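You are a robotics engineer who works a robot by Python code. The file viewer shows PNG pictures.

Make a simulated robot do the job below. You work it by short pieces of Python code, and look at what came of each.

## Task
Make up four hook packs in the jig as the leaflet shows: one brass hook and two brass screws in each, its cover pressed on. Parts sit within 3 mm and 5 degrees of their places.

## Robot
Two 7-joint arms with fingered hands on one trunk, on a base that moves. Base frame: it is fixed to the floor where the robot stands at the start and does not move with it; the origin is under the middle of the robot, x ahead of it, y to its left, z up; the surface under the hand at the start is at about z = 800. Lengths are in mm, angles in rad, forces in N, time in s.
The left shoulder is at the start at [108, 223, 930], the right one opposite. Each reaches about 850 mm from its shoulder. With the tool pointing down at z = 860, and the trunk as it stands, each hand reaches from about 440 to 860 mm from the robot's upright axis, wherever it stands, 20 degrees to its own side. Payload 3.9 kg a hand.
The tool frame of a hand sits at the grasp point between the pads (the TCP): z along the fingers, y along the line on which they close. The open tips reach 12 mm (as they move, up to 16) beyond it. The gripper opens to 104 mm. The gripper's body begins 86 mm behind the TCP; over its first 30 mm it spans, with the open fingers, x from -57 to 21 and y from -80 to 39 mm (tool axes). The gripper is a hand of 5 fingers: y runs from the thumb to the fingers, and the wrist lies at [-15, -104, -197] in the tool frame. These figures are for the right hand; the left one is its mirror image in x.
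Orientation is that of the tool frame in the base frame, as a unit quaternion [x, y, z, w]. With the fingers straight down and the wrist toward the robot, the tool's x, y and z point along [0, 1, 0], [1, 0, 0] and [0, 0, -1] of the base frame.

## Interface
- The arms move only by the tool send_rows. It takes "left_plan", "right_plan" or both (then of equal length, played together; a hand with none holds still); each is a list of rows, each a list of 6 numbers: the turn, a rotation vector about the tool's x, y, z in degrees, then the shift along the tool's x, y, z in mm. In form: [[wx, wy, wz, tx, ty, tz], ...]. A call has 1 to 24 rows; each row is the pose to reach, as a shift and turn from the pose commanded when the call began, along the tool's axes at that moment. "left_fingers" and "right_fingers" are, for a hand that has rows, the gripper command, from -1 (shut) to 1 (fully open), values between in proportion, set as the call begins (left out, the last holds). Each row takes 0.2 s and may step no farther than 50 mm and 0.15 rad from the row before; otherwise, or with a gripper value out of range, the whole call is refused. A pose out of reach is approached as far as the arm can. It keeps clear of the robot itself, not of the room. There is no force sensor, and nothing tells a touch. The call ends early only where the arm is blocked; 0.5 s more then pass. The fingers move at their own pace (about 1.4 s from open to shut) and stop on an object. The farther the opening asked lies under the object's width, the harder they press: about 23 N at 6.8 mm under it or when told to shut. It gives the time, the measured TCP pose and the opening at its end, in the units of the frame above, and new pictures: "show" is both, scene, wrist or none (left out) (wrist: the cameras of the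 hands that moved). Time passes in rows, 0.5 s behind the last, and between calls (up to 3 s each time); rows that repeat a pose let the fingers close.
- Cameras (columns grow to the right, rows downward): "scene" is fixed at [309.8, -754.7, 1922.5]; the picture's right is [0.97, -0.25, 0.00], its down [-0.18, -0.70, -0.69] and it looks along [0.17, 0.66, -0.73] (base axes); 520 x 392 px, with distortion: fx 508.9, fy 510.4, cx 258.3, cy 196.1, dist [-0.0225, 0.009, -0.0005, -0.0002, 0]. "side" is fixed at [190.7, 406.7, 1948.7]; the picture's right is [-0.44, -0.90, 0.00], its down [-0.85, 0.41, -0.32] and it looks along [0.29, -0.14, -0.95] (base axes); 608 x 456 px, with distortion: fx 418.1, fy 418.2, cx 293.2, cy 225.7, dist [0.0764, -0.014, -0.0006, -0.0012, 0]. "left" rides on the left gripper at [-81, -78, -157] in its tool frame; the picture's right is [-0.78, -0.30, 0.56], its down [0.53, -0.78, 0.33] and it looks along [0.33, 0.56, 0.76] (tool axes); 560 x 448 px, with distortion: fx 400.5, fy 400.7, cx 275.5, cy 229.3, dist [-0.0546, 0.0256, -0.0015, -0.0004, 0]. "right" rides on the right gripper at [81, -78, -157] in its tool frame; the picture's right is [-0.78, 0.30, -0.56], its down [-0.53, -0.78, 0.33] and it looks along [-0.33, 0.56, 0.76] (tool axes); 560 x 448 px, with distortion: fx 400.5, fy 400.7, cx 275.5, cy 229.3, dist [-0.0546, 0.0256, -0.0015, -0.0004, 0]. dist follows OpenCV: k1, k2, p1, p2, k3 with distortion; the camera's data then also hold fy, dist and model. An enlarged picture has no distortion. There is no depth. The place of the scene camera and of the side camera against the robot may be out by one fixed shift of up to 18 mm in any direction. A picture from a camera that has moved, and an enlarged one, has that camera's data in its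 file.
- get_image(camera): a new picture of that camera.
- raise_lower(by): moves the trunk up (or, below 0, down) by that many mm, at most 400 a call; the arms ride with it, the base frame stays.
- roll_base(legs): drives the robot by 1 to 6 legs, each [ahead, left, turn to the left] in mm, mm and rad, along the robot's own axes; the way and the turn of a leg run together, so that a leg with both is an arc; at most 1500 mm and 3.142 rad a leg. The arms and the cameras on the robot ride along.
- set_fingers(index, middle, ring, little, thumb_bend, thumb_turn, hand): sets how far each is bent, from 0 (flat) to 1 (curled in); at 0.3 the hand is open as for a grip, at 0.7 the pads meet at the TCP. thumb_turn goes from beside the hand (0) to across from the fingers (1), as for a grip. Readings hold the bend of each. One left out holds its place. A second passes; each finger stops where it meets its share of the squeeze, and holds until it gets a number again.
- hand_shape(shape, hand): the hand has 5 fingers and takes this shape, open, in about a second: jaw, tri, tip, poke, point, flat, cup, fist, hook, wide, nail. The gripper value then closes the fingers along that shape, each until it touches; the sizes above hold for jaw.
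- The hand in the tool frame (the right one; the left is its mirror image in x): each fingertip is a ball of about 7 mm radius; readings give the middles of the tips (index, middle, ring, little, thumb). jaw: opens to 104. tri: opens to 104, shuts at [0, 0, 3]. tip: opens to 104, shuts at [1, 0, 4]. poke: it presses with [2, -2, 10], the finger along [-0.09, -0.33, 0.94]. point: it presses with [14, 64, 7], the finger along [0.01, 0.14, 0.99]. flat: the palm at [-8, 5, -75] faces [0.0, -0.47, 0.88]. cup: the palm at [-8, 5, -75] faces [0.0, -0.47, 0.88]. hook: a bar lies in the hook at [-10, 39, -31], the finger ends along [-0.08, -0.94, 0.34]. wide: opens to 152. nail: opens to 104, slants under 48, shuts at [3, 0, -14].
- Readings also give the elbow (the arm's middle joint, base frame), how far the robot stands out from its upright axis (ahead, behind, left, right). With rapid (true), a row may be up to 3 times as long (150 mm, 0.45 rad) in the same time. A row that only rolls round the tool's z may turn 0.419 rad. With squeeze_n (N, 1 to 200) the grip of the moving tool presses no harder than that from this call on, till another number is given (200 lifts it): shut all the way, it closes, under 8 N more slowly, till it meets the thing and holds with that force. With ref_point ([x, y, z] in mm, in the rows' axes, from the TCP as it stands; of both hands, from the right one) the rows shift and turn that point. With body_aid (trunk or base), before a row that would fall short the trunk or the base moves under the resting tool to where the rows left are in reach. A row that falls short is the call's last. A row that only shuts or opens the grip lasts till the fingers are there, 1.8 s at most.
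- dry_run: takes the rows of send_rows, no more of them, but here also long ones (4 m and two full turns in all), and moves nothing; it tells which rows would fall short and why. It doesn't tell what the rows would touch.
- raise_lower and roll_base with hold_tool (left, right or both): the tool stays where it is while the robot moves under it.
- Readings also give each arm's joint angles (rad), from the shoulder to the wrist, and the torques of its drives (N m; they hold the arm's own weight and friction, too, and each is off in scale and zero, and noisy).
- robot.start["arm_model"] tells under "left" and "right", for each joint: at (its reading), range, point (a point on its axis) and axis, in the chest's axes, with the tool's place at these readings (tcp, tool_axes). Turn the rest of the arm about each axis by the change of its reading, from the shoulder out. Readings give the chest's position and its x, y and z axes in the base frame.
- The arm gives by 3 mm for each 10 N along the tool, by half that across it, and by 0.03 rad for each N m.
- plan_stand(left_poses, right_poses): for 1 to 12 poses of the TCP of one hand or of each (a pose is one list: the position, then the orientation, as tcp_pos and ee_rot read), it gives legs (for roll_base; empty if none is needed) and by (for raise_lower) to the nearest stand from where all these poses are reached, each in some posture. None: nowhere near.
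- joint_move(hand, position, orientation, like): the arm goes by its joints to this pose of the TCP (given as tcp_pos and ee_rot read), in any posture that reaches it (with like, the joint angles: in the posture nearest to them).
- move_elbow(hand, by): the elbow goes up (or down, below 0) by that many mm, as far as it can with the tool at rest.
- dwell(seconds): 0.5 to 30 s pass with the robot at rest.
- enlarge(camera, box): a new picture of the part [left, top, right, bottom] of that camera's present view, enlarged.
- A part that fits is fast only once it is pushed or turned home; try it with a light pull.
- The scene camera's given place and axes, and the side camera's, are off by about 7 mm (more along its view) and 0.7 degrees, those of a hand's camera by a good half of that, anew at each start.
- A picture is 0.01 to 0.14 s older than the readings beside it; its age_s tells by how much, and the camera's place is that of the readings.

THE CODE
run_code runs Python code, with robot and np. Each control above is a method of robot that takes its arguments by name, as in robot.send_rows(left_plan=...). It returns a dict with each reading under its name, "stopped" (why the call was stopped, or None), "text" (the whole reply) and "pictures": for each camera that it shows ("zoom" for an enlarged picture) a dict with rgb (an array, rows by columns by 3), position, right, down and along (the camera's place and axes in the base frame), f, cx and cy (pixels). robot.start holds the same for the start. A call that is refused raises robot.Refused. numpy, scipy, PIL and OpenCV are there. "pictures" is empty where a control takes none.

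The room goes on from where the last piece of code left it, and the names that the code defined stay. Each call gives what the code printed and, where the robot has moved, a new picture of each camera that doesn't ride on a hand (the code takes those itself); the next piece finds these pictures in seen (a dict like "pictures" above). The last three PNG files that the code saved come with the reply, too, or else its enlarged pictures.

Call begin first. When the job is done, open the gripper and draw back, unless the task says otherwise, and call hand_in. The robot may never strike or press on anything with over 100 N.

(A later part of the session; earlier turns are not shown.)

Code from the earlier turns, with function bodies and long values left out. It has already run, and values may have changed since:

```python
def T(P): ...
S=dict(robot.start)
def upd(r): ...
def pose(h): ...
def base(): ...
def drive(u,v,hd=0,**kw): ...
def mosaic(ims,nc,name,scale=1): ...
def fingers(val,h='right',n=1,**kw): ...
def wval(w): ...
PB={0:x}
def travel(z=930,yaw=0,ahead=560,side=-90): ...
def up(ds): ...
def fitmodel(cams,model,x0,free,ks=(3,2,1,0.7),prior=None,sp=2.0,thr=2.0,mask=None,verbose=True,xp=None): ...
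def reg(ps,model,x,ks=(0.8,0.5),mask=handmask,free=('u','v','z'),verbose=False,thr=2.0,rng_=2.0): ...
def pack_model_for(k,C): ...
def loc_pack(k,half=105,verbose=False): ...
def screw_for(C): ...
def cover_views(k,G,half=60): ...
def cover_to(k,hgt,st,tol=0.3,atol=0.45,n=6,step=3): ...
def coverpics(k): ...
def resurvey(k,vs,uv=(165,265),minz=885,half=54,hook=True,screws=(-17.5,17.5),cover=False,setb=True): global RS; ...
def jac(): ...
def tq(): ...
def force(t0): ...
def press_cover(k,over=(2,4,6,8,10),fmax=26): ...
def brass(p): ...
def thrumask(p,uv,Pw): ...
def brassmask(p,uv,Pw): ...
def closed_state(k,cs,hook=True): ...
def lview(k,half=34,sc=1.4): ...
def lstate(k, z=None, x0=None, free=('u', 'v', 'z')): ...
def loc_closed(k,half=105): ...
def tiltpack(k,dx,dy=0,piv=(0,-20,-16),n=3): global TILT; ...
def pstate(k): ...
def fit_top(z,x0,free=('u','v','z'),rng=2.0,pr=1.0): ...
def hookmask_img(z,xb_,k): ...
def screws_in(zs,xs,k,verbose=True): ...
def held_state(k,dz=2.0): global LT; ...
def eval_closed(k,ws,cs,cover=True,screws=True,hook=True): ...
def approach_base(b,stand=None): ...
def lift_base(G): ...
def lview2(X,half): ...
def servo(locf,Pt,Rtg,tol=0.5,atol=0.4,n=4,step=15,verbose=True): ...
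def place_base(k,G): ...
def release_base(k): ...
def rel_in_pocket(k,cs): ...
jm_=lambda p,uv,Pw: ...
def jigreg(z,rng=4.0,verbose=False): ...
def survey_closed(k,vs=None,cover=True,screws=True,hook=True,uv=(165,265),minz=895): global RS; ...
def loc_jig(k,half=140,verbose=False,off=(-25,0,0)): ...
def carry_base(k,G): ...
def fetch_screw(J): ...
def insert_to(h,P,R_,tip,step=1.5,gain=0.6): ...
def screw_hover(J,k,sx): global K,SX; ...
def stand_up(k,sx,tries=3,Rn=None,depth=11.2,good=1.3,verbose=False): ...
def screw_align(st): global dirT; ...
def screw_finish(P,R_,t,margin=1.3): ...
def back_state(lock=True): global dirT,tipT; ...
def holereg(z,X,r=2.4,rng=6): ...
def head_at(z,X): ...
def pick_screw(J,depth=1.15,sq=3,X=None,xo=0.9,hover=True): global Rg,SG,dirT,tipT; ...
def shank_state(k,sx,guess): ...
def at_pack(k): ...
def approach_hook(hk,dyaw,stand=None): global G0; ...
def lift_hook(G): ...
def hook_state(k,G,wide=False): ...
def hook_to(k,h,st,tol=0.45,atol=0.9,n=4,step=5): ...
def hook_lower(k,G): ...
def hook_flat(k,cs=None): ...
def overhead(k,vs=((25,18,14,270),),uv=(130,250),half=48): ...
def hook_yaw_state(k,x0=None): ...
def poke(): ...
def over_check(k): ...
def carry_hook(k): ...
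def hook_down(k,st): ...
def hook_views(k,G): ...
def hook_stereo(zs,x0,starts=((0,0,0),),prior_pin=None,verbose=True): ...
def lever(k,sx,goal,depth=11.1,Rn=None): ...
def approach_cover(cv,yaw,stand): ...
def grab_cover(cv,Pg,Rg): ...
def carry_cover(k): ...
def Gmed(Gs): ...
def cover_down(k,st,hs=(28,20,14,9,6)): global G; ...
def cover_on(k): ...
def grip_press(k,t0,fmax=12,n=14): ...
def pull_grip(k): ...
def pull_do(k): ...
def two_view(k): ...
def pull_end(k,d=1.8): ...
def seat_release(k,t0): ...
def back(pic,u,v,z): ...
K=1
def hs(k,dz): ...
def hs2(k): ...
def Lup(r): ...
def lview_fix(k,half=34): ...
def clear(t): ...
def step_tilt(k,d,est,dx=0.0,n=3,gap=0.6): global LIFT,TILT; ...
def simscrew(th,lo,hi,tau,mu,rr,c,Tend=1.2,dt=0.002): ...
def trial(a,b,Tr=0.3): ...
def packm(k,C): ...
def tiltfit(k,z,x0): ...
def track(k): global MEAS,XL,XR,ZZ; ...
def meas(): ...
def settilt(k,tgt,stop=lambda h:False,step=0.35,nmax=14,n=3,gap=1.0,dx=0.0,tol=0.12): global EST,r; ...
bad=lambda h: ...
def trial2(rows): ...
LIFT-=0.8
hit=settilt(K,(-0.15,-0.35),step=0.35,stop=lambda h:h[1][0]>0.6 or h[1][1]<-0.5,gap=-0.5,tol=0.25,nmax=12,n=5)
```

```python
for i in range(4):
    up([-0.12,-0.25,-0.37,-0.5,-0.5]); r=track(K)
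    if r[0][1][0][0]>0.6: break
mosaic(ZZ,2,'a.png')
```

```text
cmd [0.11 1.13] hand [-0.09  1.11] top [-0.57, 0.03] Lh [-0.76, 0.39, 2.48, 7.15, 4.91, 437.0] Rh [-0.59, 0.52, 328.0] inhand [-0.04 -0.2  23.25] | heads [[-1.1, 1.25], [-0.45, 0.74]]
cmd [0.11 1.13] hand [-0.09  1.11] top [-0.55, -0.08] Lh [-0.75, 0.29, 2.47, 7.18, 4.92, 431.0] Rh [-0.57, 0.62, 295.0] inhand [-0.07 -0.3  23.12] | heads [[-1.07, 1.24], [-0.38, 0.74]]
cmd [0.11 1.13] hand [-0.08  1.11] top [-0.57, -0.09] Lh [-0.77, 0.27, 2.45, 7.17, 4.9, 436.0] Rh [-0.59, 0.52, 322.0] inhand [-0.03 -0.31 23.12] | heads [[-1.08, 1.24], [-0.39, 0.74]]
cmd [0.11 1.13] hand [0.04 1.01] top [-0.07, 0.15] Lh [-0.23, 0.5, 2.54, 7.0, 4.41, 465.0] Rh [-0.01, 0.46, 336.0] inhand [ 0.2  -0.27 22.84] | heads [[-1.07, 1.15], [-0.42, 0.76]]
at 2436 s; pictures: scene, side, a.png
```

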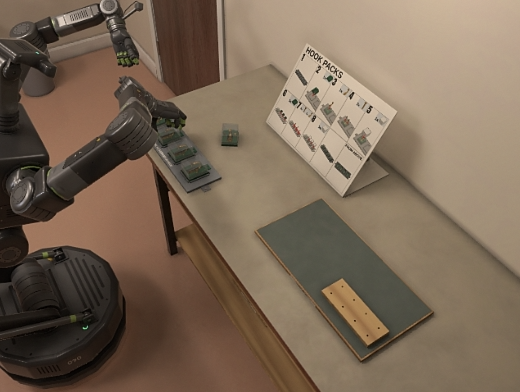

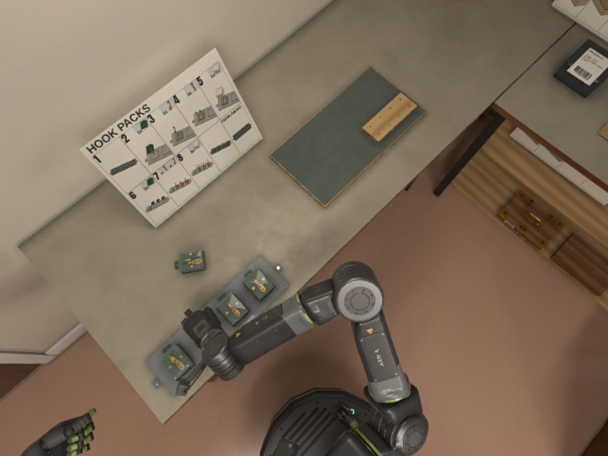

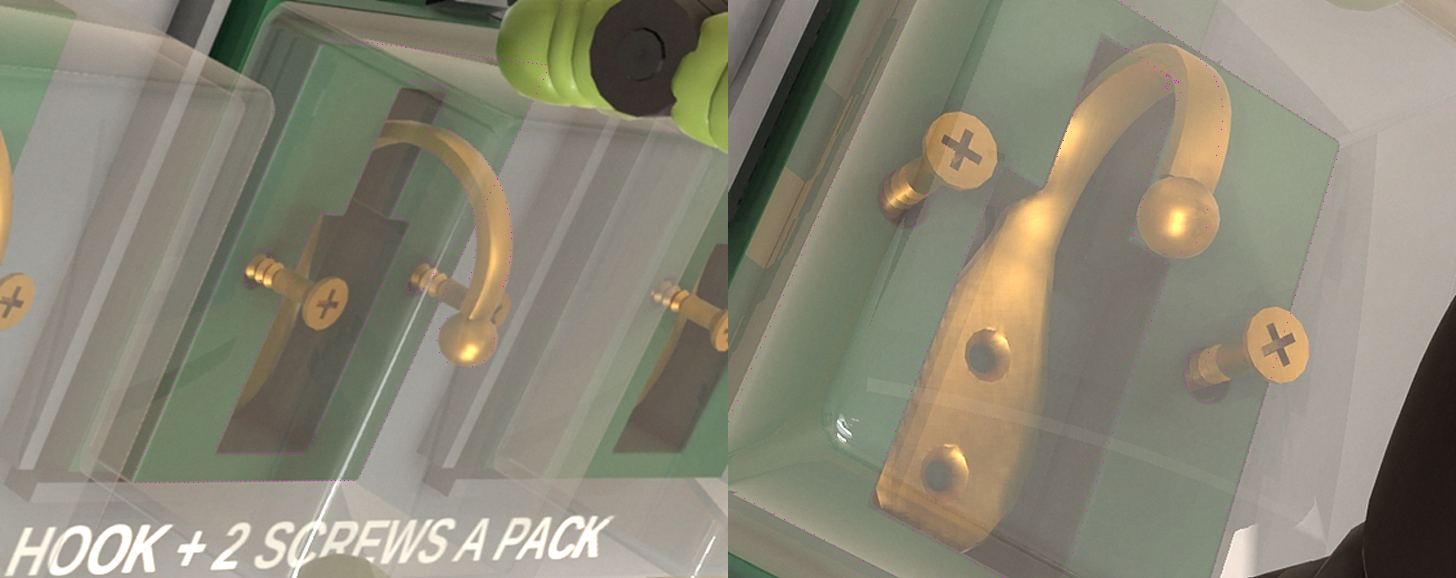

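```python
fingers(wval(61.5),n=3,squeeze_n=3); fingers(wval(66),n=4,squeeze_n=3); fingers(wval(80),n=4)
up((2,5,10,18,30,45,60))
r_=survey_closed(K); mosaic(r_[:3],3,'a.png'); print(PB[K])
```

```text
base in pocket [0.21 0.65 0.02] yaw 0.05 tilt 0.06 -0.03 [246, 307, 194]
hook off [-1.12 -0.78 -0.17] [ 0.7 -0.2  0.3]
  screw -17.5 head [-1.06  1.15 12.17] lean [-2.8  2.1] = 3.6 tip [0.13 0.25] heads [[-1.0, 1.2], [-1.1, 1.4], [-1.3, 1.1]]
  screw 17.5 head [-0.5   0.52 12.25] lean [-0.2  0. ] = 0.2 tip [-0.42  0.51] heads [[-0.4, 0.7], [-0.5, 0.8], [-0.6, 0.5]]
cover (array([-0.035, -0.167, -7.747]), array([-0.426, -0.191, -0.053])) (44, 0.09470192867629086, 0)
{'u': np.float64(515.0054607752143), 'v': np.float64(437.5695429864985), 'z': np.float64(825.9944310886116), 'yaw': 0.43058686524037115}
at 2446 s; pictures: scene, side, a.png
```

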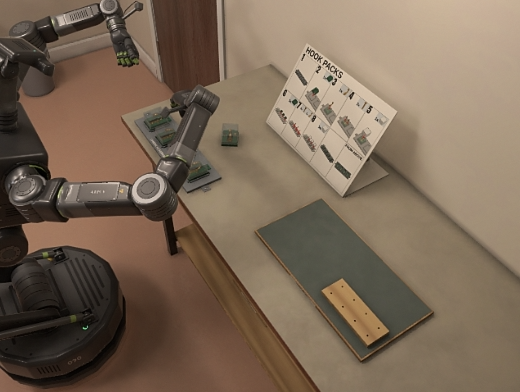

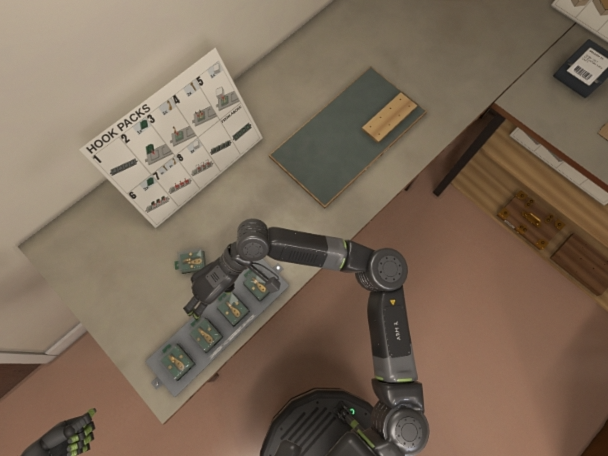

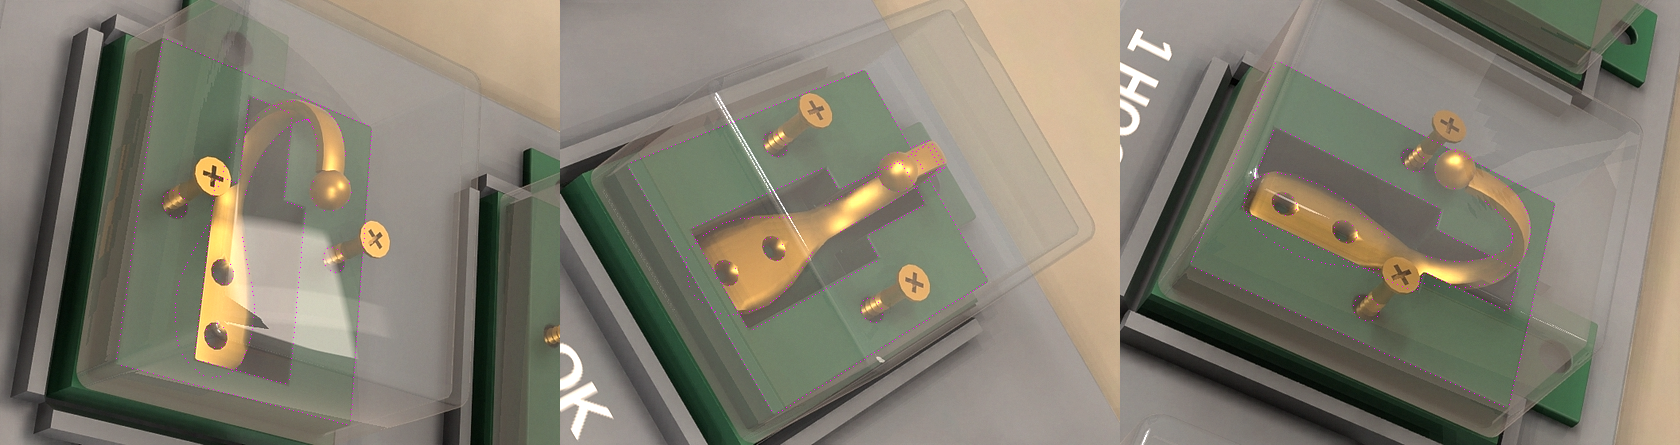

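```python
r_=survey_closed(K,vs=[(0,-12,-12,290),(55,-15,-5,290),(100,-12,0,300),(-35,-8,-15,300)],cover=False); mosaic(r_[:4],2,'a.png')
```

```text
base in pocket [-0.31  0.66  0.15] yaw -0.01 tilt 0.07 -0.08 [243, 216, 217, 226]
hook off [-1.29 -0.87 -0.13] [0.3 0.  0.2]
  screw -17.5 head [-1.06  1.19 12.11] lean [-2.7  2.6] = 3.7 tip [0.08 0.12] heads [[-1.0, 1.2], [-1.1, 1.4], [-1.2, 1.3], [-1.0, 1.1]]
  screw 17.5 head [-0.5   0.57 12.25] lean [-0.4 -0.2] = 0.5 tip [-0.32  0.67] heads [[-0.4, 0.8], [-0.5, 0.8], [-0.7, 0.6], [-0.3, 0.5]]
at 2459 s; pictures: scene, side, a.png
```

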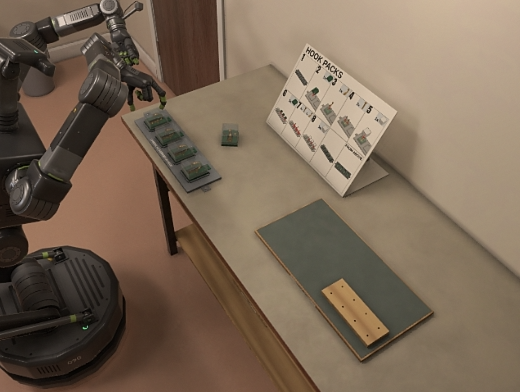

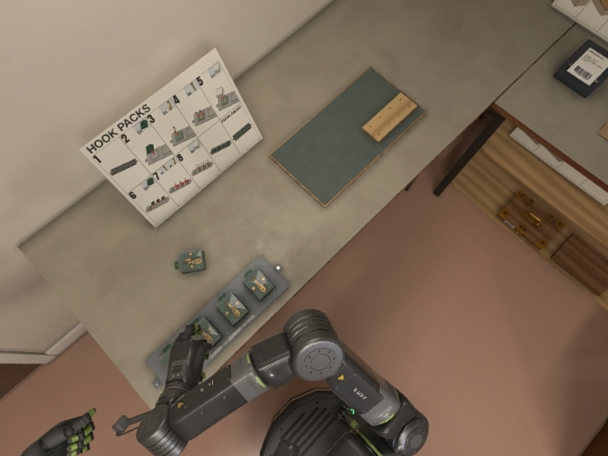

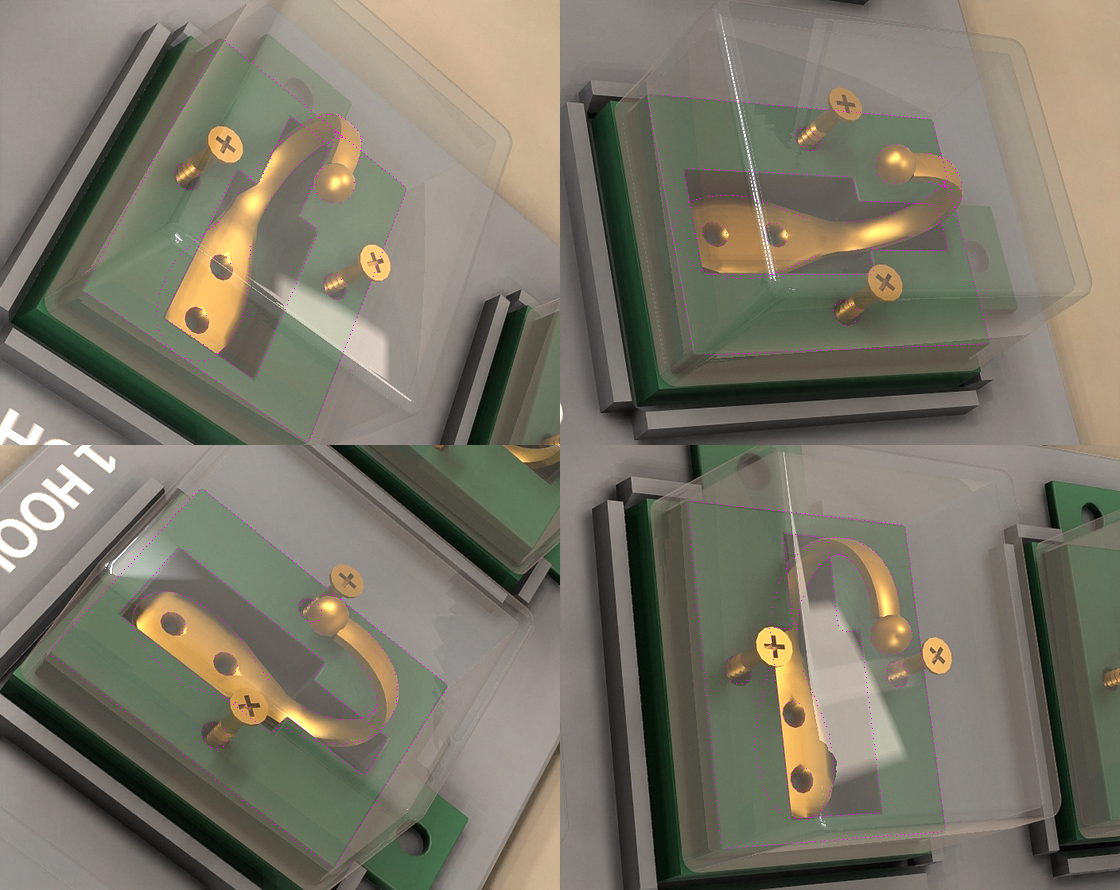

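```python
out=[]
for k in (0,2,3):
    at_pack(k); print('PACK',k); r_=survey_closed(k); out+=r_[:3]
mosaic(out,3,'a.png')
```

```text
base [-35.877 576.923   0.163]
PACK 0
base in pocket [ 0.4   0.74 -0.04] yaw 0.00 tilt 0.03 0.03 [167, 304, 222]
hook off [-0.98  0.64 -0.21] [ 0.6 -0.1  1. ]
  screw -17.5 head [ 0.42 -0.35 12.2 ] lean [-0.3 -0.1] = 0.4 tip [ 0.56 -0.3 ] heads [[0.5, -0.3], [0.4, -0.1], [0.3, -0.4]]
  screw 17.5 head [ 0.09 -0.36 12.23] lean [0. 0.] = 0.0 tip [ 0.08 -0.38] heads [[0.2, -0.3], [0.1, -0.1], [-0.0, -0.4]]
cover (array([-0.242, -0.236, -7.743]), array([-0.701,  0.427,  0.671])) (41, 0.08441937965995558, 2)
base [-39.201 390.002   0.277]
PACK 2
base in pocket [0.1  0.74 0.  ] yaw 0.02 tilt 0.03 0.00 [265, 310, 252]
hook off [-0.15 -0.86 -0.02] [ 0.4 -0.  -0.4]
  screw -17.5 head [ 0.34  0.08 12.27] lean [-0.1 -0.2] = 0.2 tip [0.37 0.17] heads [[0.5, 0.2], [0.3, 0.3], [0.1, 0.1]]
  screw 17.5 head [-0.01  0.32 12.3 ] lean [0.  0.1] = 0.1 tip [-0.02  0.28] heads [[0.2, 0.5], [-0.0, 0.6], [-0.2, 0.3]]
cover (array([-0.03 , -0.289, -7.681]), array([-0.658, -0.181, -0.024])) (47, 0.10254921255636502, 1)
base [-41.284 289.423   0.22 ]
PACK 3
base in pocket [-0.62  0.37 -0.02] yaw -0.01 tilt 0.09 -0.04 [206, 289, 242]
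hook off [-0.27 -0.36 -0.07] [ 0.1 -0.1  1.6]
  screw -17.5 head [-0.48 -0.32 12.28] lean [-0.3 -0.3] = 0.4 tip [-0.36 -0.21] heads [[-0.4, -0.2], [-0.5, -0.0], [-0.7, -0.3]]
  screw 17.5 head [ 0.02 -0.39 12.25] lean [-0.3  0.1] = 0.3 tip [ 0.12 -0.44] heads [[0.2, -0.3], [0.1, -0.1], [-0.2, -0.4]]
cover (array([-0.209, -0.144, -7.79 ]), array([-0.345,  0.226,  0.026])) (47, 0.06214468242443759, 2)
at 2491 s; pictures: scene, side, a.png
```

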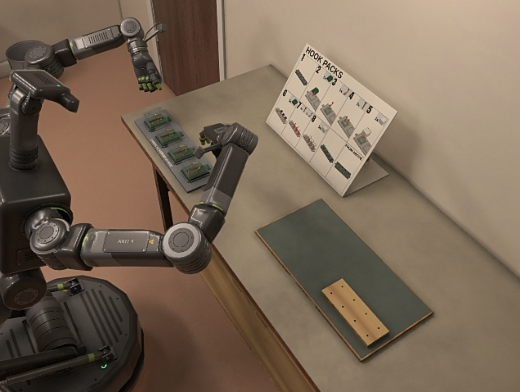

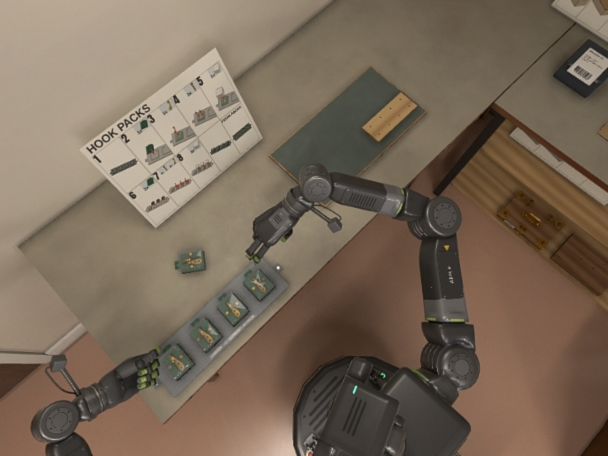

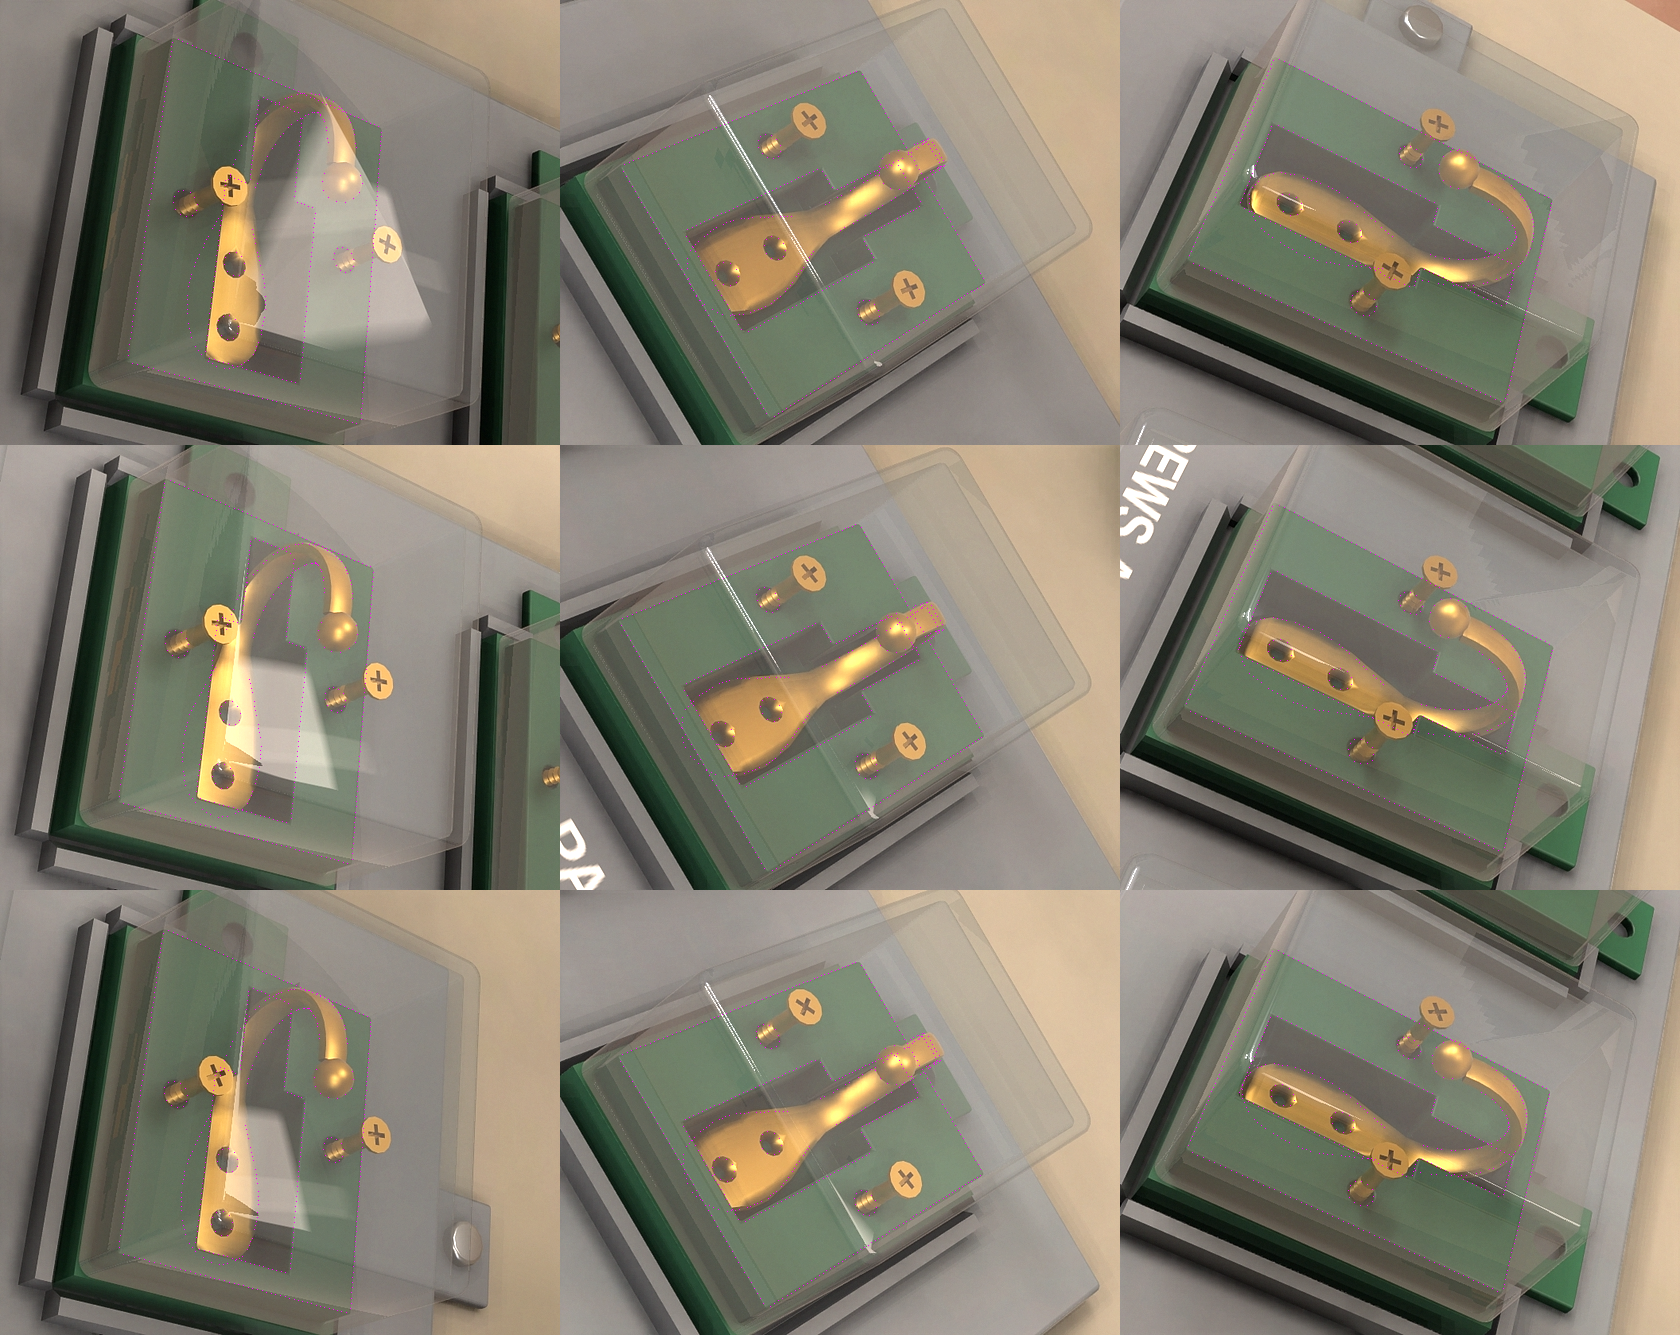

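```python
travel(z=980,side=-120,ahead=540)
print(T(pose('left')[0]),T(pose('right')[0]))
b_=base(); drive(b_[0]-130,b_[1]-60)
upd(robot.hand_shape(shape='jaw',hand='right')); upd(robot.hand_shape(shape='jaw',hand='left'))
upd(robot.send_rows(left_plan=[[0]*6]*3,right_plan=[[0]*6]*3,left_fingers=1,right_fingers=1,squeeze_n=200))
print(S['stopped'],S['left_gripper_width'],S['right_gripper_width'],T(pose('left')[0]),T(pose('right')[0]))
lf=robot.enlarge(camera='side',box=[70,40,275,235])['pictures']['zoom']
jg=robot.enlarge(camera='side',box=[130,235,310,410])['pictures']['zoom']
now=robot.get_image(camera='side')['pictures']['side']; sc_=robot.get_image(camera='scene')['pictures']['scene']
mosaic([lf,jg],2,'b.png')
mosaic([robot.start['pictures']['side'],now,robot.start['pictures']['scene'],sc_],2,'a.png')
```

```text
[510.021 517.314 961.1  ] [498.969 169.401 977.7  ]
base [-165.288  232.033    0.277]
None 98.3 97.6 [381.091 459.001 960.6  ] [370.199 110.932 979.   ]
at 2500 s; pictures: scene, side, b.png, a.png
```

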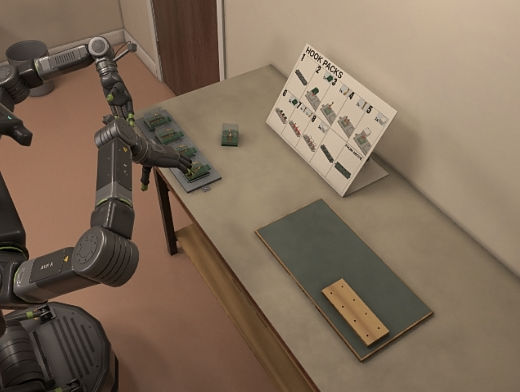

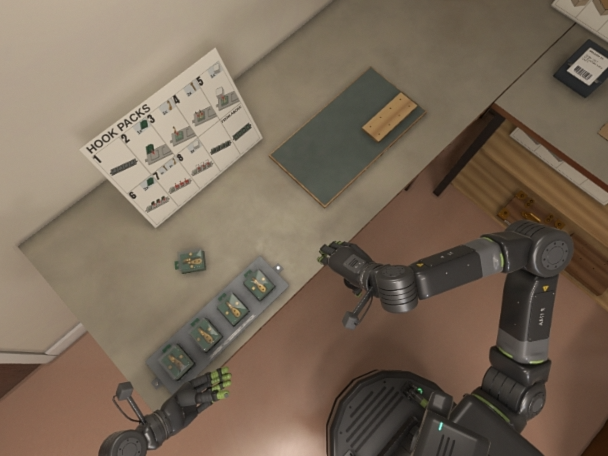

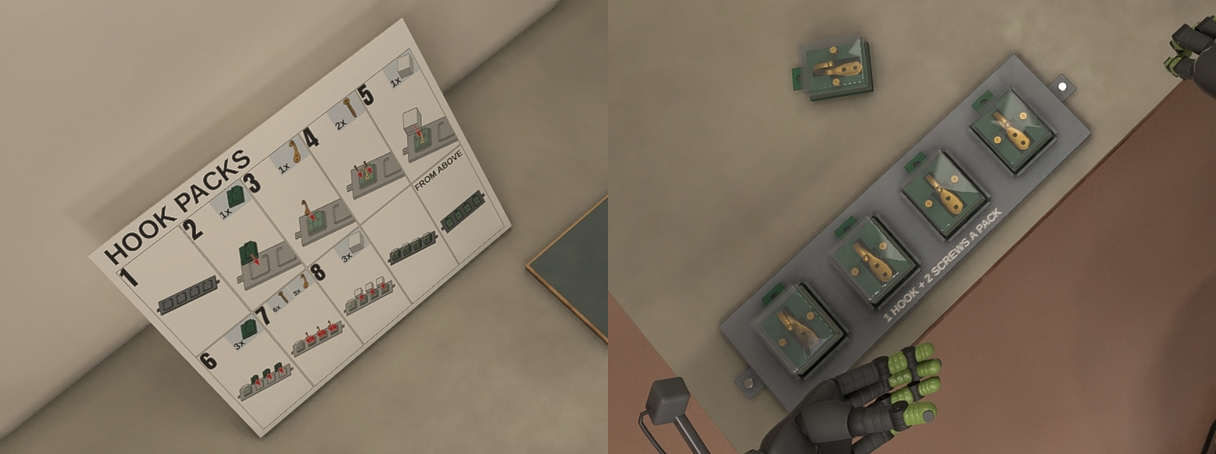

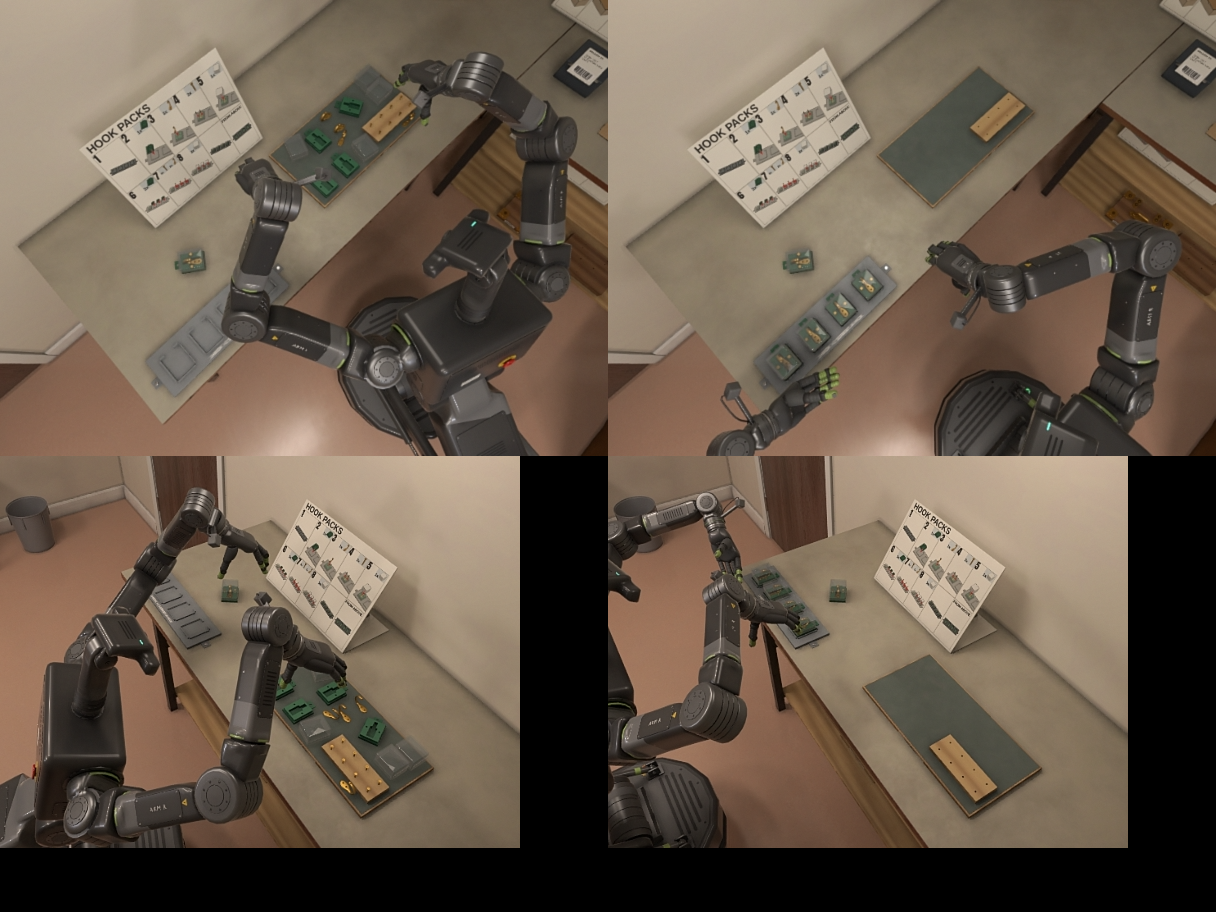

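Request:
hand_in()

```text
Handed in.
```

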